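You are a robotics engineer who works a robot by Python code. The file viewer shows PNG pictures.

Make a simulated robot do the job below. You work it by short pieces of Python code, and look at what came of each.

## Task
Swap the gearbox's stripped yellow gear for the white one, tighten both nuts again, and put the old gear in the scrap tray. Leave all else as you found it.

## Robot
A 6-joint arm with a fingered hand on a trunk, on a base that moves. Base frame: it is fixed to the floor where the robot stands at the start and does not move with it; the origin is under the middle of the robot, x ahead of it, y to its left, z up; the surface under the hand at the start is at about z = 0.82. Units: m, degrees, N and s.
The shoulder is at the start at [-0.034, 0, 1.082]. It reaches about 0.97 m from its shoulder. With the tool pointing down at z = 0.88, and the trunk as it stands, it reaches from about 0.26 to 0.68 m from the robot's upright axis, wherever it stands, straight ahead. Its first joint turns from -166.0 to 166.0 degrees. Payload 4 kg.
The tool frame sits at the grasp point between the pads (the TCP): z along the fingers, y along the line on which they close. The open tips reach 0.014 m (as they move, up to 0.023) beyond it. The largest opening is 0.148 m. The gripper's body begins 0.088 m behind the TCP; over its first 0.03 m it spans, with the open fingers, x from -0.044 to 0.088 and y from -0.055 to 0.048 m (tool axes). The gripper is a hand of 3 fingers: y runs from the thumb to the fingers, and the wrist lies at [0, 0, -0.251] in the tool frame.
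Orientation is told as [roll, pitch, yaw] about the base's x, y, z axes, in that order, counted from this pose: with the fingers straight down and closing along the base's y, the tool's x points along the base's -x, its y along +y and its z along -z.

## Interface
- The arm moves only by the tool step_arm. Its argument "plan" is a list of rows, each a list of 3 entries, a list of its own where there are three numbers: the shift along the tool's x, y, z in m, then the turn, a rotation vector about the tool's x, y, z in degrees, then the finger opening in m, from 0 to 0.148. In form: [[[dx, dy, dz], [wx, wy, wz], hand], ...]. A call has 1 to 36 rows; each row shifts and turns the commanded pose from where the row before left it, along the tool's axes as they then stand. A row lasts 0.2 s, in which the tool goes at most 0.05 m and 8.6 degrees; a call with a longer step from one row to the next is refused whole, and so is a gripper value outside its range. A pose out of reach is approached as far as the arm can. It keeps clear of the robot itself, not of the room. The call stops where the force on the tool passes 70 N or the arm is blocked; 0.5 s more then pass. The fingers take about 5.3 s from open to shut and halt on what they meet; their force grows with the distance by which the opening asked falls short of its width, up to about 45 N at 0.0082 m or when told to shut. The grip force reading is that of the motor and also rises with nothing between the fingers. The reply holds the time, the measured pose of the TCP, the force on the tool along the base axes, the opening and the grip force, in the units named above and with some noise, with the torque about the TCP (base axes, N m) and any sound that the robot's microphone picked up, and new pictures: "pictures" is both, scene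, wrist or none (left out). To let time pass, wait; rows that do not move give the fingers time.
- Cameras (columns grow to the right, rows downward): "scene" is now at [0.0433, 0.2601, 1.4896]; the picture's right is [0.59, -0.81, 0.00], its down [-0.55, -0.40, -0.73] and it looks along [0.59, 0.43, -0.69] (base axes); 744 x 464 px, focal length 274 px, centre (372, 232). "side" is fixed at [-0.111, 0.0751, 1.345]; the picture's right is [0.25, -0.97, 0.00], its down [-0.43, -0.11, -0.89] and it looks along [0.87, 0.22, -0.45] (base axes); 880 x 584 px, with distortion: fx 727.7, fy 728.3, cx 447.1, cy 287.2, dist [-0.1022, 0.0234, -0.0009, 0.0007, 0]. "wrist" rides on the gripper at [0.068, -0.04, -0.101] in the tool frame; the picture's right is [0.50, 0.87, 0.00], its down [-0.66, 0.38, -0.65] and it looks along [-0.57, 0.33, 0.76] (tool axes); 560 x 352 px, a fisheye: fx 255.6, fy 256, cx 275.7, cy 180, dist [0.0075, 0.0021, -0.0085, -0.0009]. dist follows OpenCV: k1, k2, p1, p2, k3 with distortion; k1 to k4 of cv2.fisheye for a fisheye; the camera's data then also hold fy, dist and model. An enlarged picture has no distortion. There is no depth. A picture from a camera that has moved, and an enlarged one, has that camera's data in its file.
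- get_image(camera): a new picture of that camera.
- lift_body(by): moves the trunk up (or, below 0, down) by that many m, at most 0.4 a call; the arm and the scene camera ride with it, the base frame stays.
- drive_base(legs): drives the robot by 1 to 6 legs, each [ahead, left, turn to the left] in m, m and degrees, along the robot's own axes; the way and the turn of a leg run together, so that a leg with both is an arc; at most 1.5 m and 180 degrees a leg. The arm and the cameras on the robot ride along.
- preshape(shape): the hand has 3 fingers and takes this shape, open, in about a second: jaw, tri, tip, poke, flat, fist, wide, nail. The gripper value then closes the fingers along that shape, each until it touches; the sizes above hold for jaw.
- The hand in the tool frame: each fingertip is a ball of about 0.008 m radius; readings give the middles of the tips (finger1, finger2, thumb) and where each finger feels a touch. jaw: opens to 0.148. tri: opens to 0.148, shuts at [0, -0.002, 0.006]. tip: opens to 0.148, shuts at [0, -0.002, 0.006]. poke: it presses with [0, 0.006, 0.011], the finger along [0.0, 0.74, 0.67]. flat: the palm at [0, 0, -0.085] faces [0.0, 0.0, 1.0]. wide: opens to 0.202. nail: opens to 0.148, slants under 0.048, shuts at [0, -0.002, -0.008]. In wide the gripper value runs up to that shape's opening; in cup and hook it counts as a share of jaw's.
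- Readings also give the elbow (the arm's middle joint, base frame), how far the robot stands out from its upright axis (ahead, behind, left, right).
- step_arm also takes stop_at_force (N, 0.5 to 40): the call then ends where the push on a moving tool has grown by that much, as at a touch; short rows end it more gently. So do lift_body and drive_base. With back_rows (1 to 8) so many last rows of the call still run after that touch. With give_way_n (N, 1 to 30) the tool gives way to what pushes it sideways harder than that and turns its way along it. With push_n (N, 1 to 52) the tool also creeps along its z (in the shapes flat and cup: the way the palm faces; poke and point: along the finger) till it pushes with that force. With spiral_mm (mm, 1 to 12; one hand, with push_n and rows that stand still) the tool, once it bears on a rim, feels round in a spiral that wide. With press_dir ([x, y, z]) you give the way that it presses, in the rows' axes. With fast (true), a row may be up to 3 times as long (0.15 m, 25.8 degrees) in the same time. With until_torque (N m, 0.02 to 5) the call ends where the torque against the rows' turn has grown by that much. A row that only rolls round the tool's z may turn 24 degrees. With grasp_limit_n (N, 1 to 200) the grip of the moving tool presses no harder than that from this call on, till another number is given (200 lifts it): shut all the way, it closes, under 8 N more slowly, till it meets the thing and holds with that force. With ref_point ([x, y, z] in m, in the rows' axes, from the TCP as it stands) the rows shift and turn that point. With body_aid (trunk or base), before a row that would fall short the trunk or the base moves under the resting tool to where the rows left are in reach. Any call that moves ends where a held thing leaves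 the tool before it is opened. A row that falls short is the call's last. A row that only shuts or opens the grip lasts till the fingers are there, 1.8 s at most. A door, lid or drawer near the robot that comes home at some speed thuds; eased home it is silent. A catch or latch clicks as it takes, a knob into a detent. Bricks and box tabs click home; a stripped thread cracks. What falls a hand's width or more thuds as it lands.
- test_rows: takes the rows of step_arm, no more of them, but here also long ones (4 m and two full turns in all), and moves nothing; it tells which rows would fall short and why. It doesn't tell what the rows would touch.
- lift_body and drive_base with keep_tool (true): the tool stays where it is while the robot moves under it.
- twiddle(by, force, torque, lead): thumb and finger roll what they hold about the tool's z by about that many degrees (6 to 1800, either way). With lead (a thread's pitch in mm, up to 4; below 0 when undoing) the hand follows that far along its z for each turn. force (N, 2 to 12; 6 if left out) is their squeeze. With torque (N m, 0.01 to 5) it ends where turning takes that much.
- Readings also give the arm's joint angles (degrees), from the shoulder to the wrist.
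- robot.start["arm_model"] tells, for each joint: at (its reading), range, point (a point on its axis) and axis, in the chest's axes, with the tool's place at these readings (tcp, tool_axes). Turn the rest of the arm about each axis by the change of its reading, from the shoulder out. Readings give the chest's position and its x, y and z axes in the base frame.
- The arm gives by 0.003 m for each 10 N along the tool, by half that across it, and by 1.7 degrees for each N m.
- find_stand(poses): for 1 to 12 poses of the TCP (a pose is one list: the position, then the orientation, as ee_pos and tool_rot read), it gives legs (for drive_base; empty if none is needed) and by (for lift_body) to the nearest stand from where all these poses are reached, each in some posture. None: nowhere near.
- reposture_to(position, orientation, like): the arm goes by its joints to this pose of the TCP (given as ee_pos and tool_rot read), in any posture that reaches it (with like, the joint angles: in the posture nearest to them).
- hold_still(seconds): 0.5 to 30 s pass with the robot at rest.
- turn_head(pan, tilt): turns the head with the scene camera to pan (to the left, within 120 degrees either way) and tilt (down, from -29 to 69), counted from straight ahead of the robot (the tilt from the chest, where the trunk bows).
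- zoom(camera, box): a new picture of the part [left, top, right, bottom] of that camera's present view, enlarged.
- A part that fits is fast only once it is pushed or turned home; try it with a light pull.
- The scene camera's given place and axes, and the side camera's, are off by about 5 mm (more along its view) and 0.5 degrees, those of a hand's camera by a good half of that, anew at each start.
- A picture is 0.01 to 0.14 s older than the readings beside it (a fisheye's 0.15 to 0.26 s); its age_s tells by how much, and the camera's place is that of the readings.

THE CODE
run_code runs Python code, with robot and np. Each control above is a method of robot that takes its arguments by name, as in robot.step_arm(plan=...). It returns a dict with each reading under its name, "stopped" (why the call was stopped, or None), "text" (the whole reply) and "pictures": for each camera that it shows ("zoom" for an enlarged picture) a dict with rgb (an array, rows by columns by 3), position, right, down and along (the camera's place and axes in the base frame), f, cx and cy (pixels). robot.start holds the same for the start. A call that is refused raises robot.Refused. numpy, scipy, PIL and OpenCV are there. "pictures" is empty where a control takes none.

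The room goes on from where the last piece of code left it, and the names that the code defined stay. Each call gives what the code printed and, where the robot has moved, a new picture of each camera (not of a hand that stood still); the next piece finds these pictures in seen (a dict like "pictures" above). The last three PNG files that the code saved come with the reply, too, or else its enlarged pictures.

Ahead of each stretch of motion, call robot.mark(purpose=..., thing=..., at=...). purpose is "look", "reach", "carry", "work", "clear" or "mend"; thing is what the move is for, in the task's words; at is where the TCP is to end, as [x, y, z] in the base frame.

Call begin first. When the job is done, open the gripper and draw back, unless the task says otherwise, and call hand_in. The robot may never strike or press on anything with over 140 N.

Request:
begin()

```text
The code runs in /workdir/runs/start0.
time_s: 0.0
ee_pos: [0.4139, 0.0832, 1.0867]
tool_rot: [0.0, 0.0, 0.0]
wrist_force: [0.4, 0.0, 0.7]
moment: [0.02, 0.01, -0.03]
opening: 0.1476
grasp_force: 0.0
shape: jaw
fingertips: [[0.0713, 0.0416, 0.0067], [-0.0711, 0.0408, 0.0062], [-0.0002, -0.0817, 0.0062]]
joint angles: [-11.8, 3.9, 0.0, 99.8, -2.1, 67.0, -77.5]
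elbow: [0.0889, 0.0152, 1.4357]
trunk travel left (down, up): [-0.234, 0.082]
robot x, y, heading: [-0.0004, -0.001, 0.1]
stands out: [0.497, 0.299, 0.393, 0.26]
chest position: [-0.063, 0.0002, 1.0876]
chest axes: [[0.9865, 0.0, -0.1638], [0.0, 1.0, 0.0], [0.1638, 0.0, 0.9865]]
head pan, tilt: [36.0, 43.3]
at 0 s; pictures: scene, wrist, side
```

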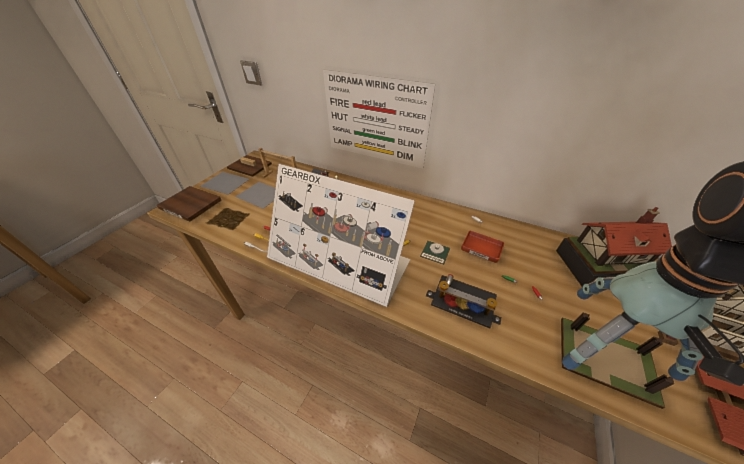

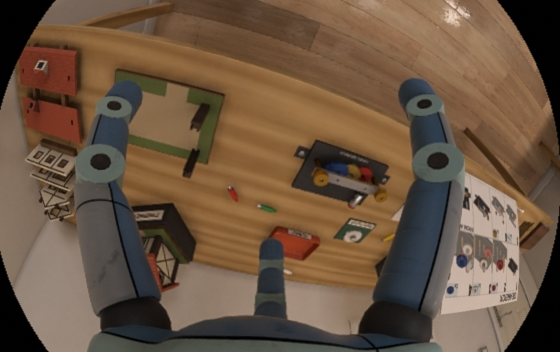

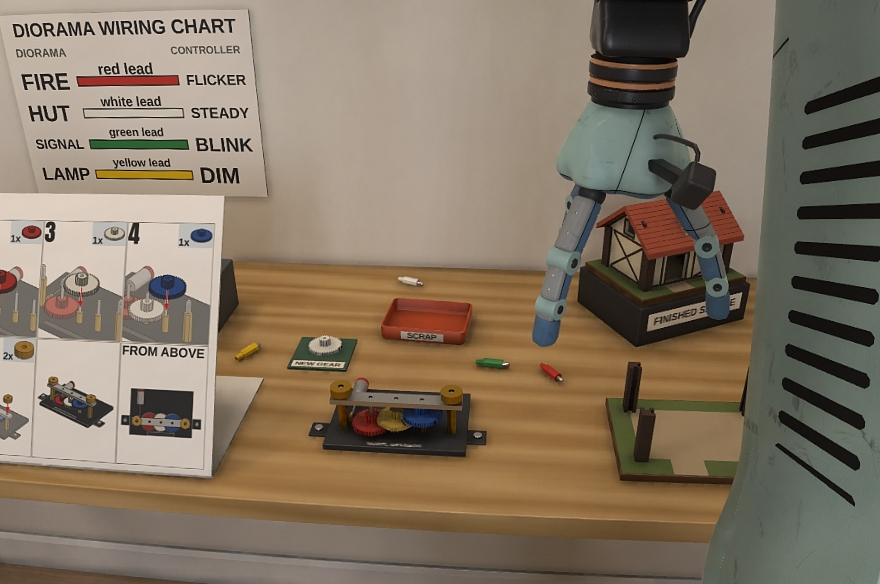

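```python
from PIL import Image
print(robot.start.keys())
print(robot.start['arm_model'])
def save(r,name,key='zoom'):
    p=r['pictures'][key]
    Image.fromarray(p['rgb']).save(name)
    return p
z1=save(robot.zoom(camera='side',box=[300,350,500,480]),'a.png')
z2=save(robot.zoom(camera='scene',box=[255,155,425,315]),'b.png')
z3=save(robot.zoom(camera='side',box=[0,190,240,480]),'c.png')
print({k:v for k,v in z1.items() if k!='rgb'},z1['rgb'].shape)
for c,p in robot.start['pictures'].items(): print(c,{k:v for k,v in p.items() if k!='rgb'})
```

```text
dict_keys(['stopped', 'text', 'time_s', 'ee_pos', 'tool_rot', 'wrist_force', 'moment', 'opening', 'grasp_force', 'shape', 'fingertips', 'joint angles', 'elbow', 'trunk travel left (down, up)', 'robot x, y, heading', 'stands out', 'chest position', 'chest axes', 'head pan, tilt', 'pictures', 'arm_model'])
{'at': [-11.85, 3.9, 0.0, 99.83, -2.1, 67.04, -77.48], 'range': [[-164.0, 164.0], [-84.0, 118.0], [0.0, 0.0], [2.0, 147.0], [-164.0, 164.0], [-115.0, 115.0], [-172.0, 172.0]], 'point': [[0.03, 0.0, -0.1675], [0.03, 0.0, 0.0], [0.0375, 0.0016, 0.1121], [0.0921, 0.013, 0.3709], [0.2061, 0.0369, 0.3816], [0.4295, 0.0838, 0.3258], [0.441, 0.0838, 0.2568]], 'axis': [[0.0, 0.0, -1.0], [-0.2053, 0.9787, 0.0], [0.0, 0.0, 0.0], [-0.2053, 0.9787, 0.0], [0.9507, 0.1995, -0.2374], [-0.2137, 0.9762, -0.0356], [0.1641, -0.0001, -0.9864]], 'slides': [False, False, False, False, False, False, False], 'tcp': [0.4706, 0.0838, 0.0786], 'tool_axes': [[-0.9864, 0.0, -0.1641], [0.0001, 1.0, -0.0001], [0.1641, -0.0001, -0.9864]]}
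{'position': array([-0.111 ,  0.0751,  1.345 ]), 'right': array([ 0.2476, -0.9689,  0.    ]), 'down': array([-0.4329, -0.1106, -0.8946]), 'along': array([ 0.8668,  0.2215, -0.4468]), 'f': 3166.6, 'cx': 648.1, 'cy': -271.2, 'age_s': 0.014} (580, 880, 3)
scene {'position': array([0.0433, 0.2601, 1.4896]), 'right': array([ 0.5882, -0.8087,  0.    ]), 'down': array([-0.5549, -0.4036, -0.7274]), 'along': array([ 0.5883,  0.4279, -0.6862]), 'f': 274.4, 'cx': 372.0, 'cy': 232.0, 'age_s': 0.025}
wrist {'position': array([0.3456, 0.0441, 1.1895]), 'right': array([-0.4994,  0.8663, -0.0013]), 'down': array([0.6549, 0.3784, 0.6542]), 'along': array([ 0.5672,  0.3258, -0.7564]), 'f': 255.6, 'cx': 275.7, 'cy': 180.0, 'fy': 256.0, 'dist': array([ 0.0075,  0.0021, -0.0085, -0.0009]), 'model': 'fisheye', 'age_s': 0.212}
side {'position': array([-0.111 ,  0.0751,  1.345 ]), 'right': array([ 0.2476, -0.9689,  0.    ]), 'down': array([-0.4329, -0.1106, -0.8946]), 'along': array([ 0.8668,  0.2215, -0.4468]), 'f': 727.7, 'cx': 447.1, 'cy': 287.2, 'fy': 728.3, 'dist': array([-0.1022,  0.0234, -0.0009,  0.0007,  0.    ]), 'model': 'radial', 'age_s': 0.014}
at 0 s; pictures: a.png, b.png, c.png
```

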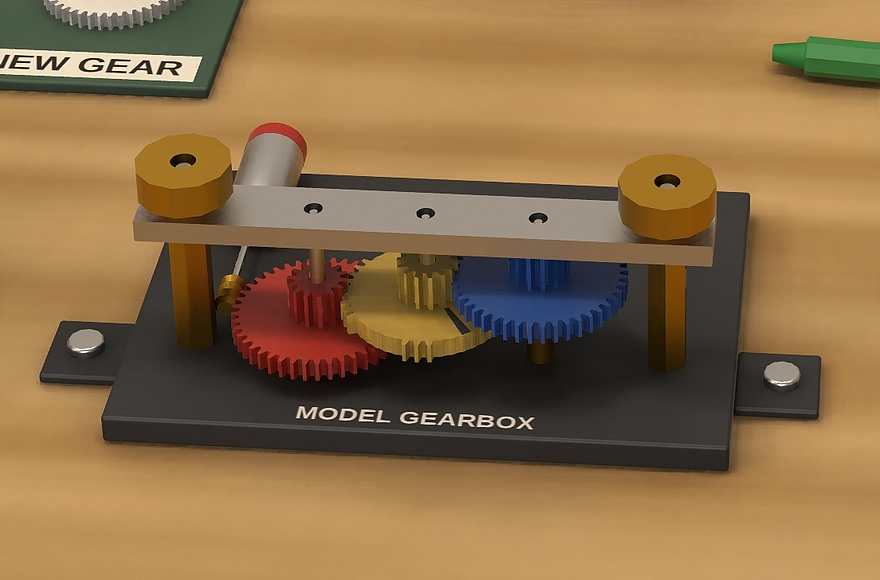

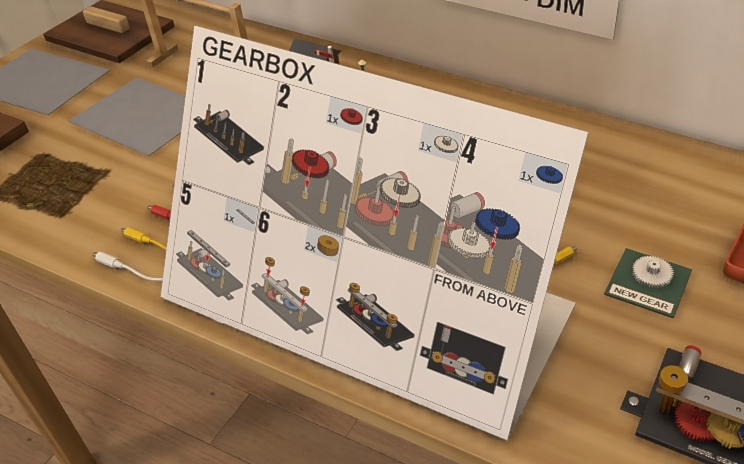

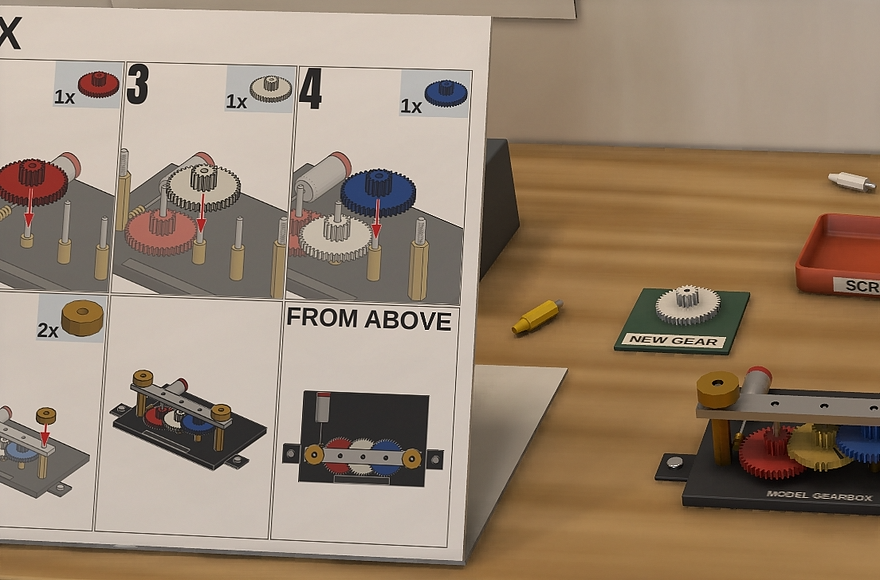

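```python
zs=save(robot.zoom(camera='scene',box=[415,262,515,334]),'a.png')
zw=save(robot.zoom(camera='wrist',box=[285,130,405,215]),'b.png')
z4=save(robot.zoom(camera='side',box=[275,270,485,390]),'c.png')
for z in (zs,zw,z4): print({k:v for k,v in z.items() if k!='rgb'},z['rgb'].shape)
```

```text
{'position': array([0.0433, 0.2601, 1.4896]), 'right': array([ 0.5882, -0.8087,  0.    ]), 'down': array([-0.5549, -0.4036, -0.7274]), 'along': array([ 0.5883,  0.4279, -0.6862]), 'f': 1768.5, 'cx': -227.3, 'cy': -193.3, 'age_s': 0.025} (464, 744, 3)
{'position': array([0.3456, 0.0441, 1.1895]), 'right': array([-0.4994,  0.8663, -0.0013]), 'down': array([0.6549, 0.3784, 0.6542]), 'along': array([ 0.5672,  0.3258, -0.7564]), 'f': 1067.9, 'cx': -38.9, 'cy': 315.0, 'age_s': 0.212} (560, 560, 3)
{'position': array([-0.111 ,  0.0751,  1.345 ]), 'right': array([ 0.2476, -0.9689,  0.    ]), 'down': array([-0.4329, -0.1106, -0.8946]), 'along': array([ 0.8668,  0.2215, -0.4468]), 'f': 3026.8, 'cx': 721.9, 'cy': 110.5, 'age_s': 0.014} (580, 880, 3)
at 0 s; pictures: a.png, b.png, c.png
```

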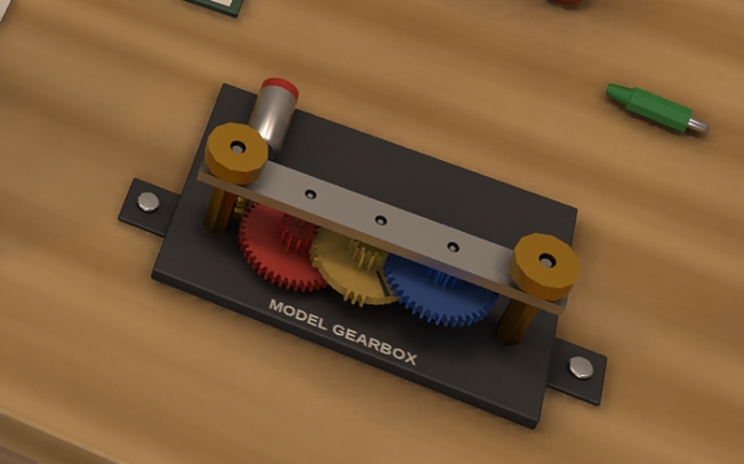

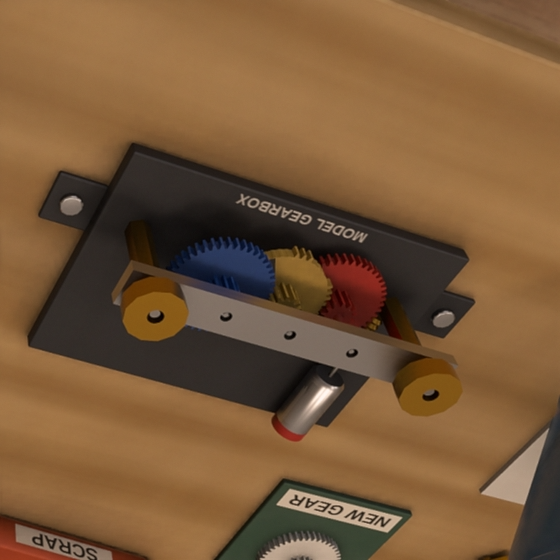

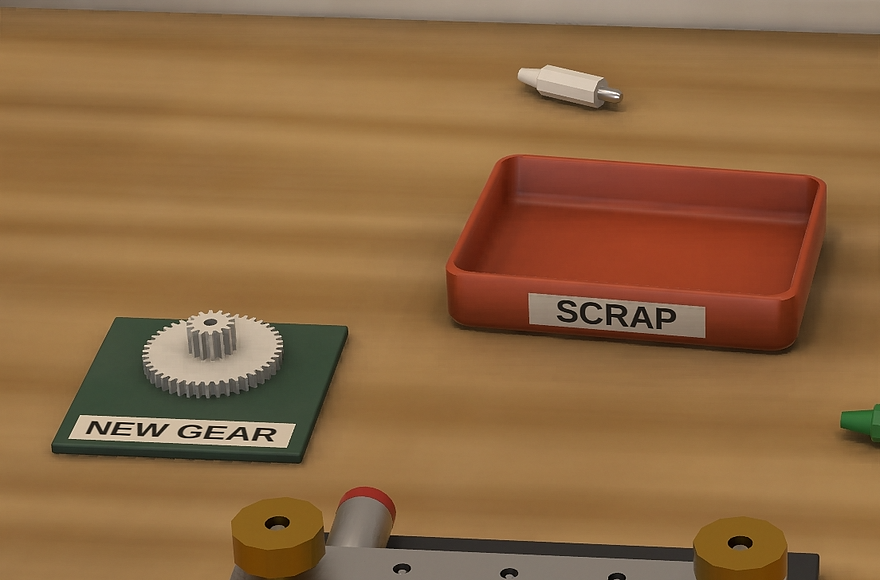

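```python
np.set_printoptions(precision=4,suppress=True,linewidth=150)
def ray(p,u,v):
    d=p['along']+p['right']*(u-p['cx'])/p['f']+p['down']*(v-p['cy'])/p.get('fy',p['f'])
    return np.array(p['position']),d/np.linalg.norm(d)
def tri(obs):
    A=np.zeros((3,3));b=np.zeros(3);R=[]
    for p,uv in obs:
        o,d=ray(p,*uv);M=np.eye(3)-np.outer(d,d);A+=M;b+=M@o;R.append((o,M))
    x=np.linalg.solve(A,b)
    return x,[round(float(np.linalg.norm(M@(x-o))*1000),1) for o,M in R]
def onz(p,uv,z):
    o,d=ray(p,*uv);return o+d*(z-o[2])/d[2]
def proj(p,X):
    d=np.array(X)-p['position'];w=d@p['along']
    return np.array([p['cx']+p['f']*(d@p['right'])/w,p['cy']+p.get('fy',p['f'])*(d@p['down'])/w])
F={'nutL':[(183,160),(238,148),(430,395)],'nutR':[(667,181),(547,262),(155,316)],
'h1':[(313,208),(310,194),(351,353)],'h2':[(425,212),(381,220),(290,335)],'h3':[(538,218),(453,247),(226,317)],
'bL':[(85,340),(148,201),(443,319)],'bR':[(782,373),(581,367),(71,205)],
'cFL':[(103,420),(152,273),(467,249)],'cFR':[(729,449),(537,421),(134,144)],'cBR':[(750,193),(577,209),(28,344)]}
for k,v in F.items():
    print(k,*tri(list(zip((z1,zs,zw),v))), tri([(z1,v[0]),(zw,v[2])]),tri([(zs,v[1]),(zw,v[2])]))
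```

```text
nutL [0.5149 0.3602 0.8826] [2.0, 3.7, 2.6] (array([0.5158, 0.359 , 0.8843]), [1.3, 1.3]) (array([0.5155, 0.362 , 0.8807]), [3.0, 3.0])
nutR [0.536  0.2379 0.883 ] [2.4, 3.7, 2.8] (array([0.5365, 0.2368, 0.8851]), [1.7, 1.7]) (array([0.5369, 0.2397, 0.8809]), [3.0, 3.0])
h1 [0.5211 0.328  0.8692] [2.2, 3.5, 2.6] (array([0.5217, 0.3267, 0.8712]), [1.5, 1.5]) (array([0.5218, 0.3299, 0.8674]), [2.8, 2.8])
h2 [0.5256 0.2992 0.87  ] [2.2, 3.4, 2.5] (array([0.526 , 0.2979, 0.872 ]), [1.6, 1.6]) (array([0.5263, 0.301 , 0.8683]), [2.7, 2.7])
h3 [0.5308 0.2707 0.8699] [2.4, 3.4, 2.8] (array([0.5312, 0.2695, 0.8719]), [1.9, 1.9]) (array([0.5314, 0.2724, 0.8683]), [2.9, 2.9])
bL [0.5101 0.3902 0.8235] [1.9, 3.4, 2.5] (array([0.511 , 0.3892, 0.8251]), [1.4, 1.4]) (array([0.5106, 0.392 , 0.8216]), [2.7, 2.7])
bR [0.5417 0.2085 0.8242] [2.6, 3.2, 2.9] (array([0.5422, 0.2076, 0.8261]), [2.2, 2.2]) (array([0.5424, 0.2101, 0.8224]), [2.7, 2.7])
cFL [0.4778 0.3711 0.8239] [2.7, 3.4, 0.9] (array([0.4778, 0.3688, 0.8267]), [0.3, 0.3]) (array([0.4788, 0.3737, 0.8194]), [1.5, 1.5])
cFR [0.5059 0.2145 0.8253] [2.9, 3.0, 1.2] (array([0.5047, 0.2124, 0.8291]), [1.2, 1.2]) (array([0.5073, 0.2166, 0.8214]), [1.3, 1.3])
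cBR [0.6147 0.2337 0.8271] [2.9, 3.4, 2.3] (array([0.6135, 0.2319, 0.8304]), [1.9, 1.9]) (array([0.616 , 0.2356, 0.8248]), [2.4, 2.4])
at 0 s; pictures: none, as the robot has not moved
```

```python
zs2=save(robot.zoom(camera='scene',box=[405,210,555,305]),'a.png')
S0=robot.start['pictures']['scene']
for n,uv in {'edge1':(150,213),'edge2':(390,316),'edge3':(600,413),'edge4':(700,458),'back1':(550,232),'sheetFR':(387,306),'sheetBR':(409,260),'green':(509,279),'red':(537,293),'dioFL':(560,369),'dioBL':(562,318)}.items():
    print(n,onz(S0,uv,0.82))
print('gear top',onz(z4,(210,321),0.838))
for n,uv in {'tFL':(448,268),'tFR':(795,295),'tBR':(826,178),'tBL':(505,153)}.items(): print(n,onz(z4,uv,0.84))
for n,uv in {'mFL':(52,448),'mFR':(302,458),'mBR':(348,326),'mBL':(116,317)}.items(): print(n,onz(z4,uv,0.822))
import inspect
print([m for m in dir(robot) if not m.startswith('_')])
for yaw in (0,10,100,-80):
    P=[[0.515,0.36,0.88,0,0,yaw],[0.536,0.238,0.88,0,0,yaw],[0.69,0.42,0.83,0,0,yaw],[0.79,0.32,0.85,0,0,yaw],[0.79,0.32,0.92,0,0,yaw]]
    print(yaw,robot.find_stand(poses=P))
```

```text
edge1 [0.2022 1.4292 0.82  ]
edge2 [0.38   0.4452 0.82  ]
edge3 [ 0.4516 -0.0329  0.82  ]
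edge4 [ 0.478  -0.1938  0.82  ]
back1 [0.9897 0.1657 0.82  ]
sheetFR [0.4006 0.4687 0.82  ]
sheetBR [0.5813 0.5046 0.82  ]
green [0.6932 0.2229 0.82  ]
red [0.6898 0.1431 0.82  ]
dioFL [0.4991 0.051  0.82  ]
dioBL [0.6451 0.0707 0.82  ]
gear top [0.6807 0.4513 0.838 ]
tFL [0.7303 0.3857 0.84  ]
tFR [0.7416 0.2679 0.84  ]
tBR [0.8256 0.276  0.84  ]
tBL [0.8157 0.3932 0.84  ]
mFL [0.6198 0.4805 0.822 ]
mFR [0.634  0.4018 0.822 ]
mBR [0.7141 0.4166 0.822 ]
mBL [0.7002 0.4952 0.822 ]
['Refused', 'start']
0 {'stopped': None, 'text': 'legs: [[0.3, 0.075, 0.0]]\nby: 0.0', 'legs': [[0.3, 0.075, 0.0]], 'by': 0.0, 'pictures': {}}
10 {'stopped': None, 'text': 'legs: [[0.3, 0.075, 0.0]]\nby: 0.0', 'legs': [[0.3, 0.075, 0.0]], 'by': 0.0, 'pictures': {}}
100 {'stopped': None, 'text': 'legs: [[0.3, 0.075, 0.0]]\nby: 0.0', 'legs': [[0.3, 0.075, 0.0]], 'by': 0.0, 'pictures': {}}
-80 {'stopped': None, 'text': 'legs: [[0.3, 0.075, 0.0]]\nby: 0.0', 'legs': [[0.3, 0.075, 0.0]], 'by': 0.0, 'pictures': {}}
at 0 s; pictures: scene, wrist, side, a.png
```

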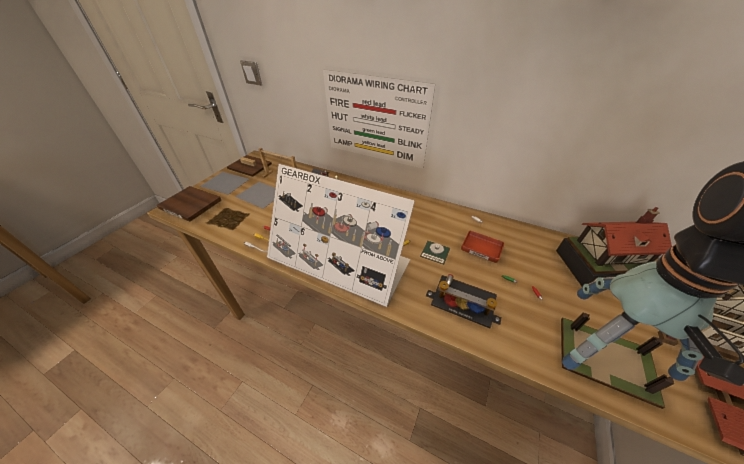

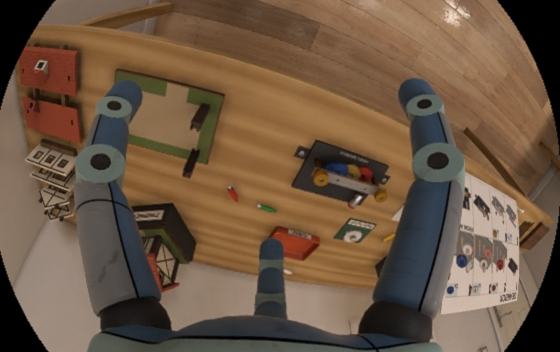

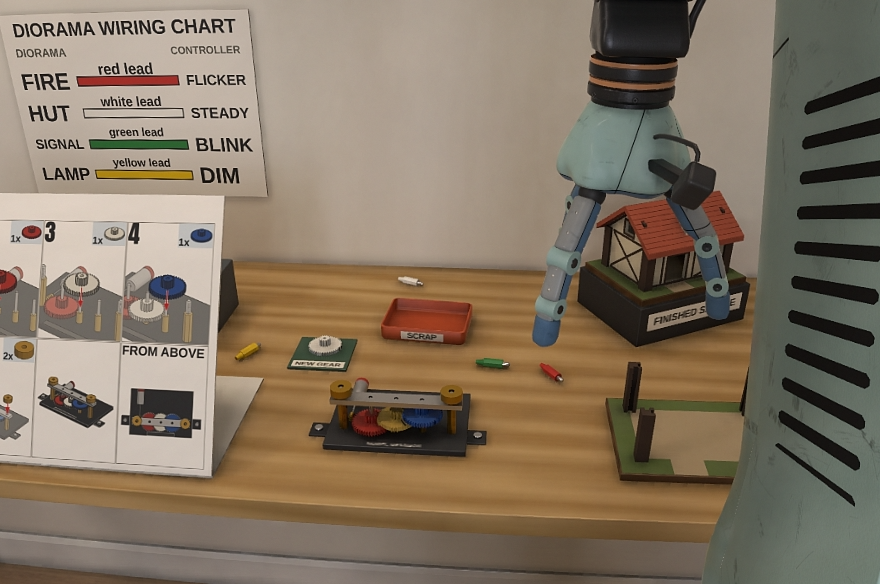

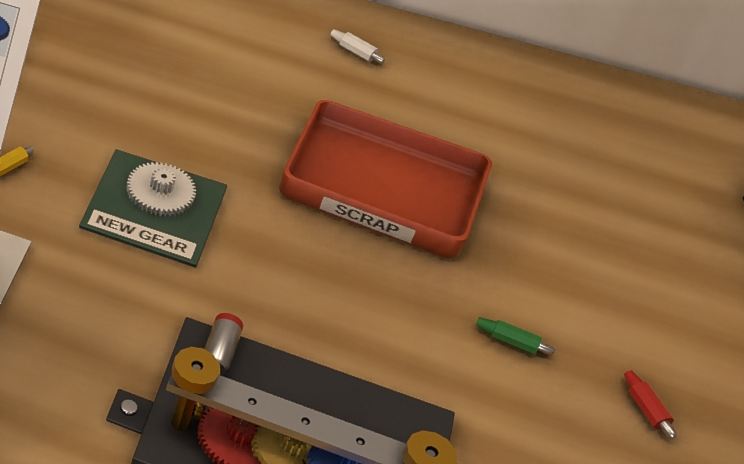

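```python
import cv2
def ray(p,u,v):
    if 'dist' in p:
        K=np.array([[p['f'],0,p['cx']],[0,p['fy'],p['cy']],[0,0,1.]])
        pt=np.array([[[u,v]]],float)
        x,y=(cv2.fisheye.undistortPoints(pt,K,np.array(p['dist'],float)) if p['model']=='fisheye' else cv2.undistortPoints(pt,K,np.array(p['dist'],float)))[0,0]
    else:
        x,y=(u-p['cx'])/p['f'],(v-p['cy'])/p['f']
    d=p['along']+p['right']*x+p['down']*y
    return np.array(p['position']),d/np.linalg.norm(d)
D0=robot.start['pictures']['side']
print('sheet corner',tri([(D0,(224,196)),(S0,(414,200))]))
print('gear top',tri([(z4,(210,321)),(zs2,(164,176))]))
for i in range(3):
    r=robot.get_image(camera='wrist');p=r['pictures']['wrist'];print(p['position'],p['along'],p['right'],r.get('ee_pos'))
print(r['text'])
za=save(robot.zoom(camera='side',box=[325,370,405,440]),'a.png')
zb=save(robot.zoom(camera='side',box=[385,372,475,442]),'b.png')
zc=save(robot.zoom(camera='side',box=[295,325,355,365]),'c.png')
for z in (za,zb,zc): print({k:v for k,v in z.items() if k in('f','cx','cy')},z['rgb'].shape)
```

```text
sheet corner (array([0.5472, 0.4956, 1.0838]), [2.6, 2.6])
gear top (array([0.6739, 0.4508, 0.8405]), [2.7, 2.7])
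[0.3456 0.0441 1.1895] [ 0.5672  0.3258 -0.7564] [-0.4994  0.8663 -0.0013] None
[0.3456 0.0441 1.1895] [ 0.5672  0.3258 -0.7564] [-0.4994  0.8663 -0.0013] None
[0.3456 0.0441 1.1895] [ 0.5672  0.3258 -0.7564] [-0.4994  0.8663 -0.0013] None
taken
{'f': 5941.2, 'cx': 1114.6, 'cy': -676.6} (580, 880, 3)
{'f': 5970.5, 'cx': 581.4, 'cy': -696.4} (580, 880, 3)
{'f': 10467.9, 'cx': 2204.6, 'cy': -545.2} (580, 880, 3)
at 0 s; pictures: a.png, b.png, c.png
```

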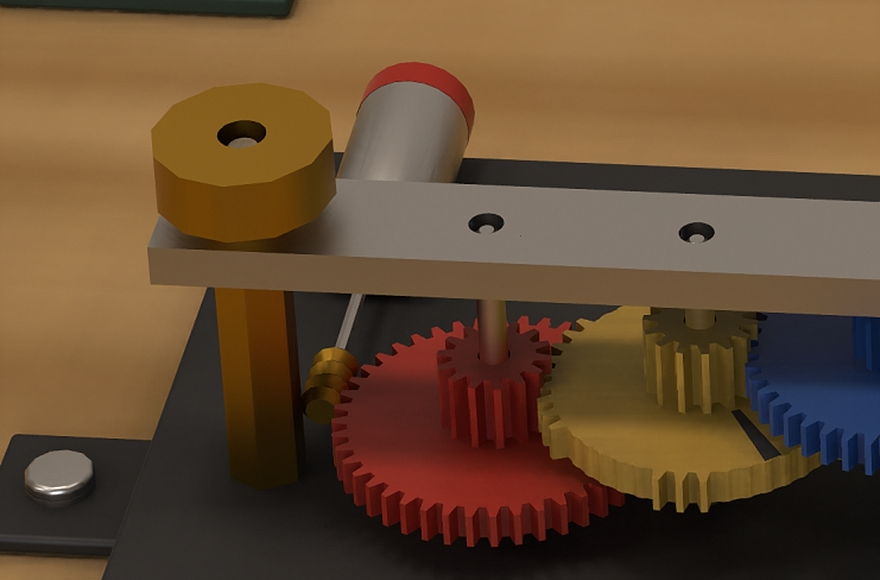

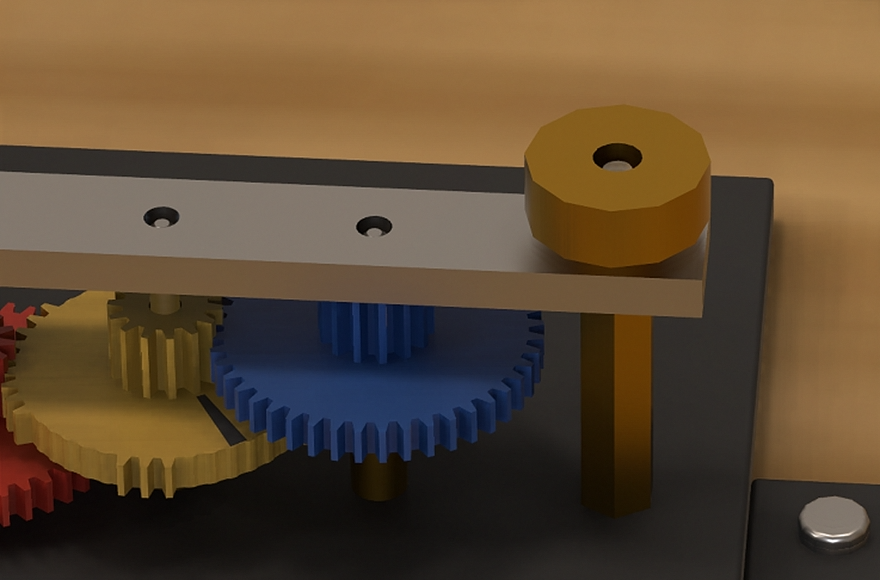

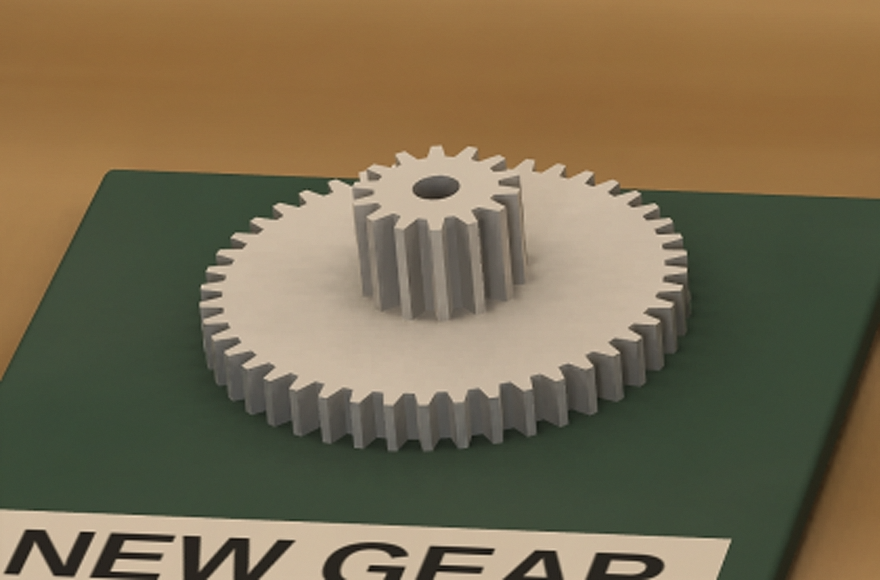

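```python
zw0a=robot.zoom(camera='wrist',box=[300,150,400,215])['pictures']['zoom']
zw0b=robot.zoom(camera='wrist',box=[265,200,385,275])['pictures']['zoom']
zd0=robot.zoom(camera='side',box=[520,220,740,360])['pictures']['zoom']
robot.mark(purpose='look',thing='gearbox',at=[0.414,0.083,1.087])
r=robot.turn_head(pan=-28,tilt=55)
print(r['text'])
```

```text
time_s: 1.8
ee_pos: [0.4139, 0.0832, 1.0867]
tool_rot: [0.0, 0.0, 0.0]
wrist_force: [0.2, 0.1, 0.4]
moment: [-0.04, -0.01, -0.04]
opening: 0.1476
grasp_force: 0.0
shape: jaw
fingertips: [[0.0713, 0.0416, 0.0067], [-0.0711, 0.0408, 0.0062], [-0.0002, -0.0817, 0.0062]]
joint angles: [-11.8, 3.9, 0.0, 99.8, -2.1, 67.0, -77.5]
elbow: [0.0889, 0.0152, 1.4357]
trunk travel left (down, up): [-0.234, 0.082]
robot x, y, heading: [-0.0004, -0.001, 0.1]
stands out: [0.497, 0.299, 0.354, 0.26]
chest position: [-0.063, 0.0002, 1.0876]
chest axes: [[0.9865, 0.0, -0.1638], [0.0, 1.0, 0.0], [0.1638, 0.0, 0.9865]]
head pan, tilt: [-27.9, 55.0]
at 2 s; pictures: scene, wrist, side, 020_zoom.png, 021_zoom.png, 022_zoom.png
```

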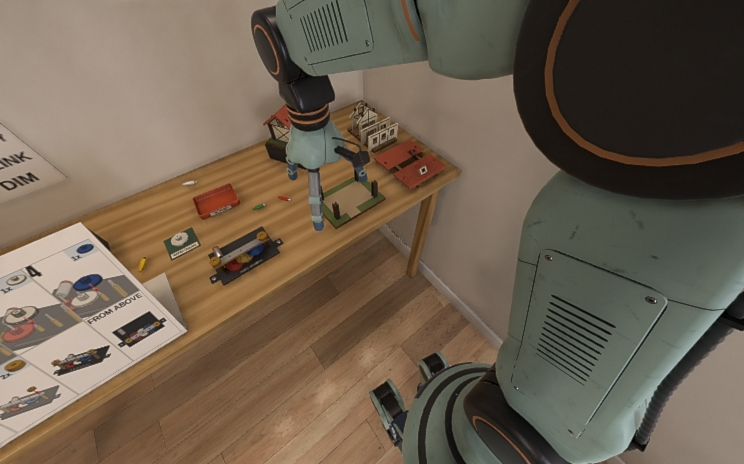

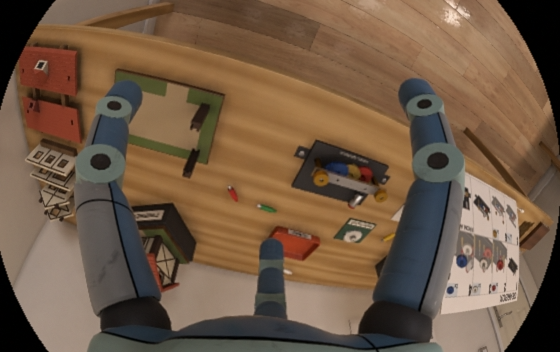

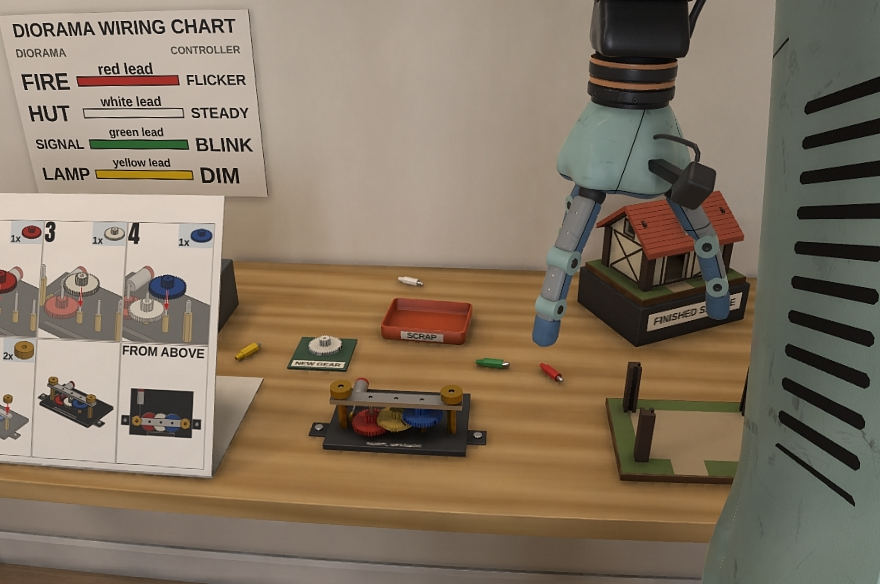

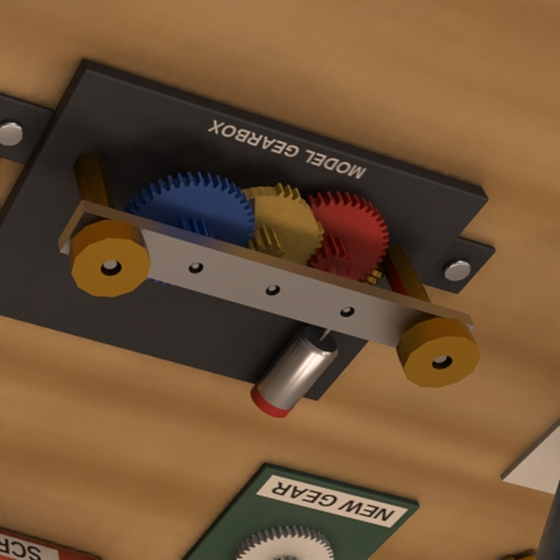

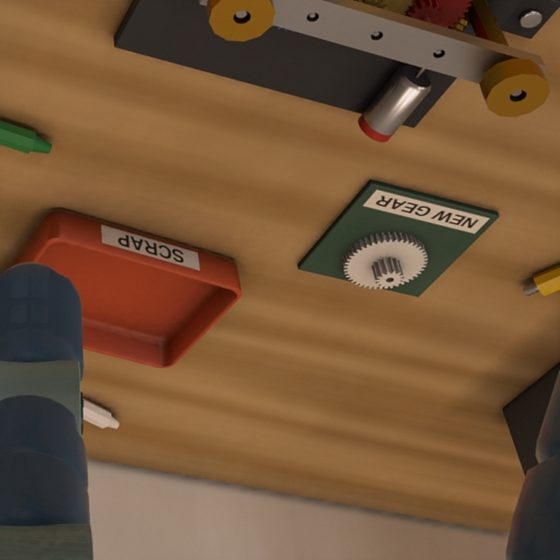

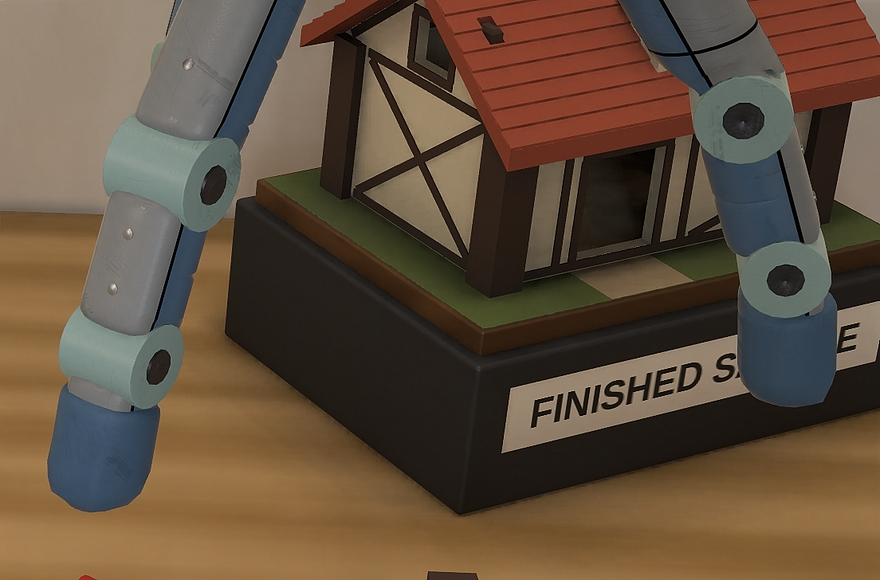

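```python
zs1=robot.zoom(camera='scene',box=[160,210,290,290])['pictures']['zoom']
robot.mark(purpose='reach',thing='gearbox nuts',at=[0.554,0.393,1.087])
r=robot.drive_base(legs=[[0.14,0.31,0]])
print(r['text'])
```

```text
time_s: 5.2
ee_pos: [0.5574, 0.3925, 1.0877]
tool_rot: [0.0, 0.0, 0.2]
wrist_force: [0.1, -0.1, 0.4]
moment: [-0.01, 0.0, 0.02]
opening: 0.1476
grasp_force: 0.1
shape: jaw
fingertips: [[0.0713, 0.0416, 0.0067], [-0.0711, 0.0408, 0.0062], [-0.0002, -0.0817, 0.0062]]
joint angles: [-11.9, 3.9, 0.0, 99.8, -2.1, 67.0, -77.5]
elbow: [0.2327, 0.3233, 1.438]
trunk travel left (down, up): [-0.234, 0.082]
robot x, y, heading: [0.144, 0.3071, 0.3]
stands out: [0.497, 0.299, 0.354, 0.26]
chest position: [0.0789, 0.3075, 1.088]
chest axes: [[0.9865, 0.003, -0.1637], [-0.0029, 1.0, 0.0004], [0.1637, 0.0001, 0.9865]]
head pan, tilt: [-27.9, 55.0]
at 5 s; pictures: scene, wrist, side, 025_zoom.png
```

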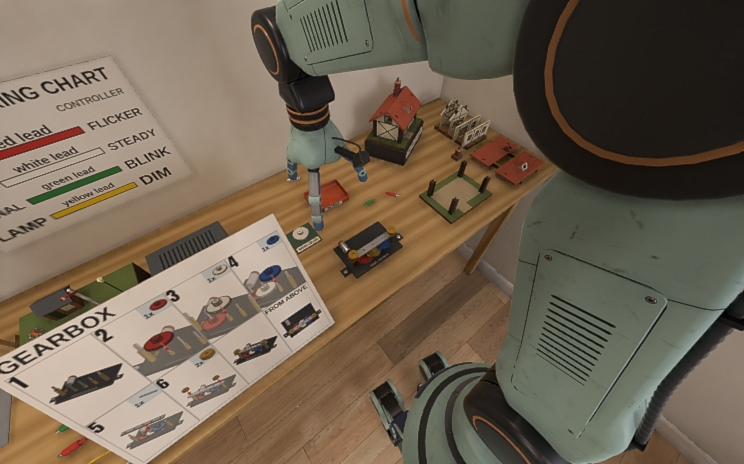

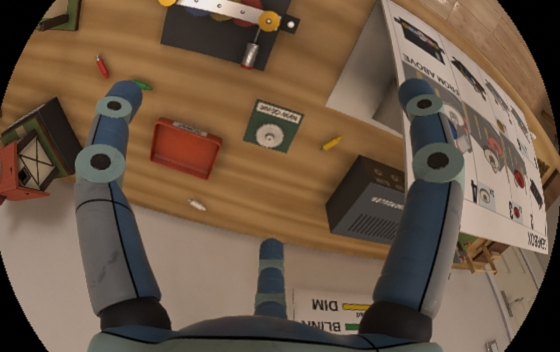

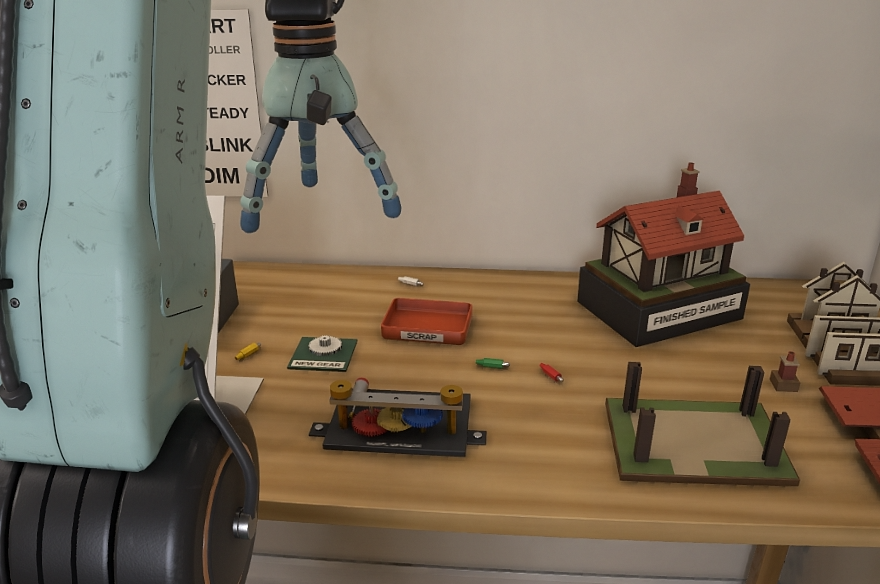

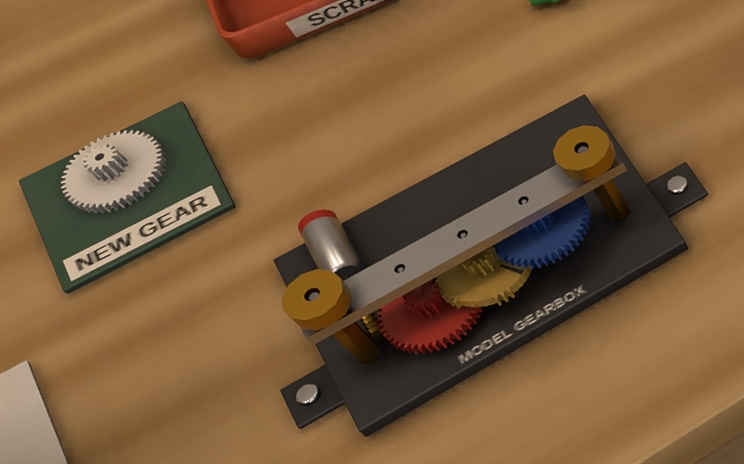

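```python
cur=r
zw1a=save(robot.zoom(camera='wrist',box=[150,0,310,80]),'a.png')
zw1b=save(robot.zoom(camera='wrist',box=[235,90,315,165]),'b.png')
zs3=save(robot.zoom(camera='scene',box=[275,205,415,290]),'c.png')
for z in (zw1a,zw1b,zs3): print({k:v for k,v in z.items() if k!='rgb'},z['rgb'].shape)
print(repr(r['ee_pos']),repr(r['tool_rot']), list(zw1a['along']))
```

```text
{'position': array([0.4879, 0.3541, 1.1899]), 'right': array([-0.5032,  0.8642,  0.0008]), 'down': array([0.6537, 0.38  , 0.6543]), 'along': array([ 0.5652,  0.3297, -0.7562]), 'f': 681.2, 'cx': 449.2, 'cy': 741.9, 'age_s': 0.221} (560, 560, 3)
{'position': array([0.4879, 0.3541, 1.1899]), 'right': array([-0.5032,  0.8642,  0.0008]), 'down': array([0.6537, 0.38  , 0.6543]), 'along': array([ 0.5652,  0.3297, -0.7562]), 'f': 1703.1, 'cx': 285.0, 'cy': 644.6, 'age_s': 0.221} (560, 560, 3)
{'position': array([0.1821, 0.4836, 1.4733]), 'right': array([-0.4647, -0.8854, -0.0004]), 'down': array([-0.7256,  0.3811, -0.5729]), 'along': array([ 0.5074, -0.2659, -0.8196]), 'f': 1458.3, 'cx': 515.5, 'cy': 149.6, 'age_s': 0.034} (464, 744, 3)
[0.5574, 0.3925, 1.0877] [0.0, 0.0, 0.2] [np.float64(0.5652), np.float64(0.3297), np.float64(-0.7562)]
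at 5 s; pictures: a.png, b.png, c.png
```

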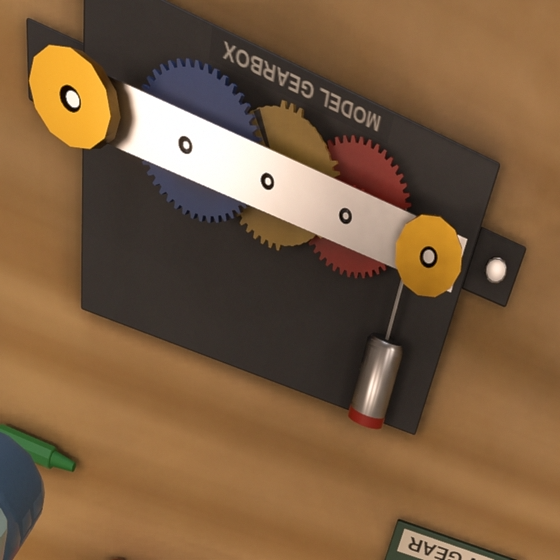

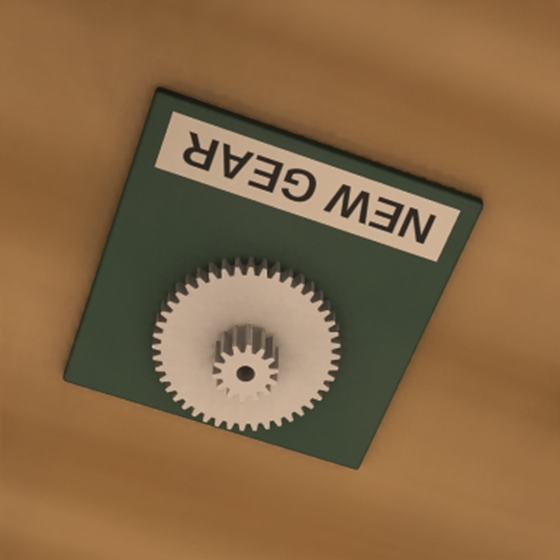

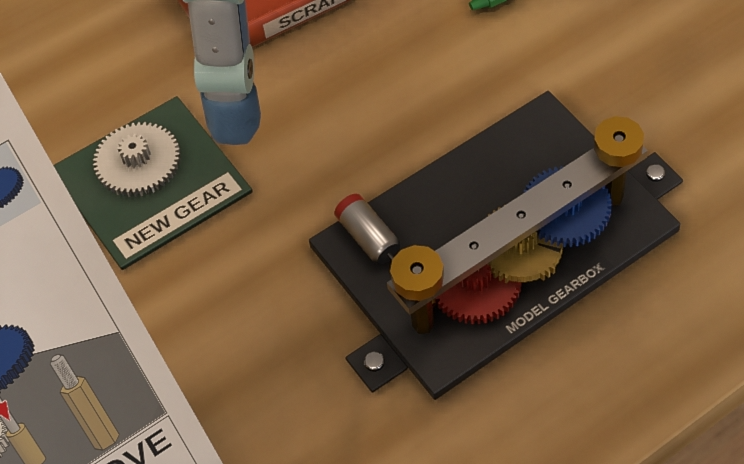

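```python
from scipy.spatial.transform import Rotation as Ro
from scipy.optimize import least_squares
OBS=[]  # (cam, stand, pic, name, uv)
def add(cam,stand,p,d):
    q={k:v for k,v in p.items() if k!='rgb'}
    for n,uv in d.items(): OBS.append((cam,stand,q,n,np.array(uv,float)))
add('side',0,z1,{k:v[0] for k,v in F.items() if k[0]!='c'})
add('scene',0,zs,{k:v[1] for k,v in F.items() if k[0]!='c'})
add('wrist',0,zw,{k:v[2] for k,v in F.items() if k[0]!='c'})
add('side',0,za,{'nutL':(241.5,133.5),'h1':(486,223),'h2':(696.5,232)})
add('side',0,zb,{'nutR':(617.5,157),'h2':(161.5,217),'h3':(374,226)})
add('side',0,zc,{'W':(436,187)})
add('scene',0,zs2,{'W':(164,176)})
add('wrist',0,zw0a,{'nutL':(442,361),'nutR':(111,266),'h1':(347,311.5),'h2':(273,290),'h3':(196,267.5),'bL':(457,271)})
add('wrist',0,zw0b,{'W':(389.5,280)})
add('scene',0,zs1,{'nutL':(312,294),'nutR':(582,148),'h1':(400,268.5),'h2':(462,234),'h3':(523,200.5),'bL':(306.5,393),'bR':(677,184),'W':(99.5,157)})
add('wrist',1,zw1a,{'nutL':(428.5,257),'nutR':(70.5,98),'h1':(345.5,215.5),'h2':(267.5,181.5),'h3':(185,145),'bL':(496,270)})
add('wrist',1,zw1b,{'W':(245.5,373.5)})
add('scene',1,zs3,{'nutL':(416.5,268),'nutR':(619,136.5),'h1':(474,245),'h2':(521,214),'h3':(567,184),'bL':(374,360),'bR':(656,172),'W':(132.5,145.5)})
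def corr(p,e,stand=1,od=None):
    R=np.array([p['right'],p['down'],p['along']]).T
    U,_,Vt=np.linalg.svd(R);R=U@Vt
    pos=p['position']+R@e[:3];R=R@Ro.from_rotvec(e[3:6]).as_matrix()
    if stand==0 and od is not None:
        Q=Ro.from_rotvec([0,0,od[2]]).as_matrix();pos=Q@pos+[od[0],od[1],0];R=Q@R
    q=dict(p);q.update(position=pos,right=R[:,0],down=R[:,1],along=R[:,2]);return q
CE={c:np.zeros(6) for c in('wrist','scene','side')};PT={};FIX={}
def BA(verbose=True):
    names=sorted({o[3] for o in OBS})
    x0=[np.zeros(21)]
    for n in names:
        ob=[(o[2],o[4]) for o in OBS if o[3]==n]
        x0.append(FIX[n][0] if n in FIX else tri(ob)[0])
    x0=np.concatenate(x0);ci={'wrist':0,'scene':6,'side':12}
    sig=np.array([.002,.002,.003]+[.005]*3+([.003,.003,.005]+[.008]*3)*2+[.002,.002,.003])
    def res(x):
        out=[x[:21]/sig]
        for c,s,p,n,uv in OBS:
            q=corr(p,x[ci[c]:ci[c]+6],1 if c=='side' else s,x[18:21]);i=21+3*names.index(n);X=x[i:i+3]
            dep=(X-q['position'])@q['along']
            out.append((proj(q,X)-uv)*dep/p['f']/0.0003)
        for n,(X,sg) in FIX.items():
            i=21+3*names.index(n);out.append((x[i:i+3]-X)/sg)
        return np.concatenate(out)
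    s=least_squares(res,x0,x_scale=0.001,loss='soft_l1');x=s.x
    sd=np.sqrt(np.diag(np.linalg.inv(s.jac.T@s.jac)))
    for c in ci: CE[c]=x[ci[c]:ci[c]+6]
    for j,n in enumerate(names): PT[n]=x[21+3*j:24+3*j]
    if verbose:
        for c in ci: print(c,CE[c][:3]*1000,np.degrees(CE[c][3:]))
        print('odo',x[18:21],'rms',np.sqrt(np.mean(s.fun[21:]**2))*.3,'max',np.abs(s.fun[21:]).max()*.3)
        for j,n in enumerate(names): print(n,PT[n],sd[21+3*j:24+3*j]*1000)
BA()
save(robot.zoom(camera='scene',box=[120,270,280,400]),'a.png')
zk1=save(robot.zoom(camera='wrist',box=[60,70,170,190]),'b.png')
zk2=save(robot.zoom(camera='wrist',box=[370,70,480,190]),'c.png')
```

```text
wrist [ 0.5151 -1.3107 -2.7116] [-0.0522  0.298   0.0691]
scene [ 0.949  -2.0229 -1.9194] [ 0.221  -0.1454  0.0439]
side [-0.1951  1.8105  1.723 ] [ 0.1654 -0.355   0.0997]
odo [ 0.0002 -0.0012  0.001 ] rms 0.1258631096541262 max 0.5010198174667947
W [0.6775 0.4564 0.8403] [2.6201 1.8506 3.7062]
bL [0.5082 0.3928 0.8263] [1.9475 1.4564 3.5986]
bR [0.5407 0.2114 0.8259] [2.3458 1.855  3.6041]
h1 [0.5195 0.3306 0.8716] [2.0365 1.5626 3.431 ]
h2 [0.5246 0.3021 0.8716] [2.0942 1.6231 3.425 ]
h3 [0.5298 0.2735 0.8714] [2.1568 1.6904 3.4221]
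nutL [0.5136 0.3631 0.8846] [1.9683 1.5056 3.3997]
nutR [0.5356 0.2409 0.884 ] [2.2259 1.769  3.382 ]
at 5 s; pictures: a.png, b.png, c.png
```

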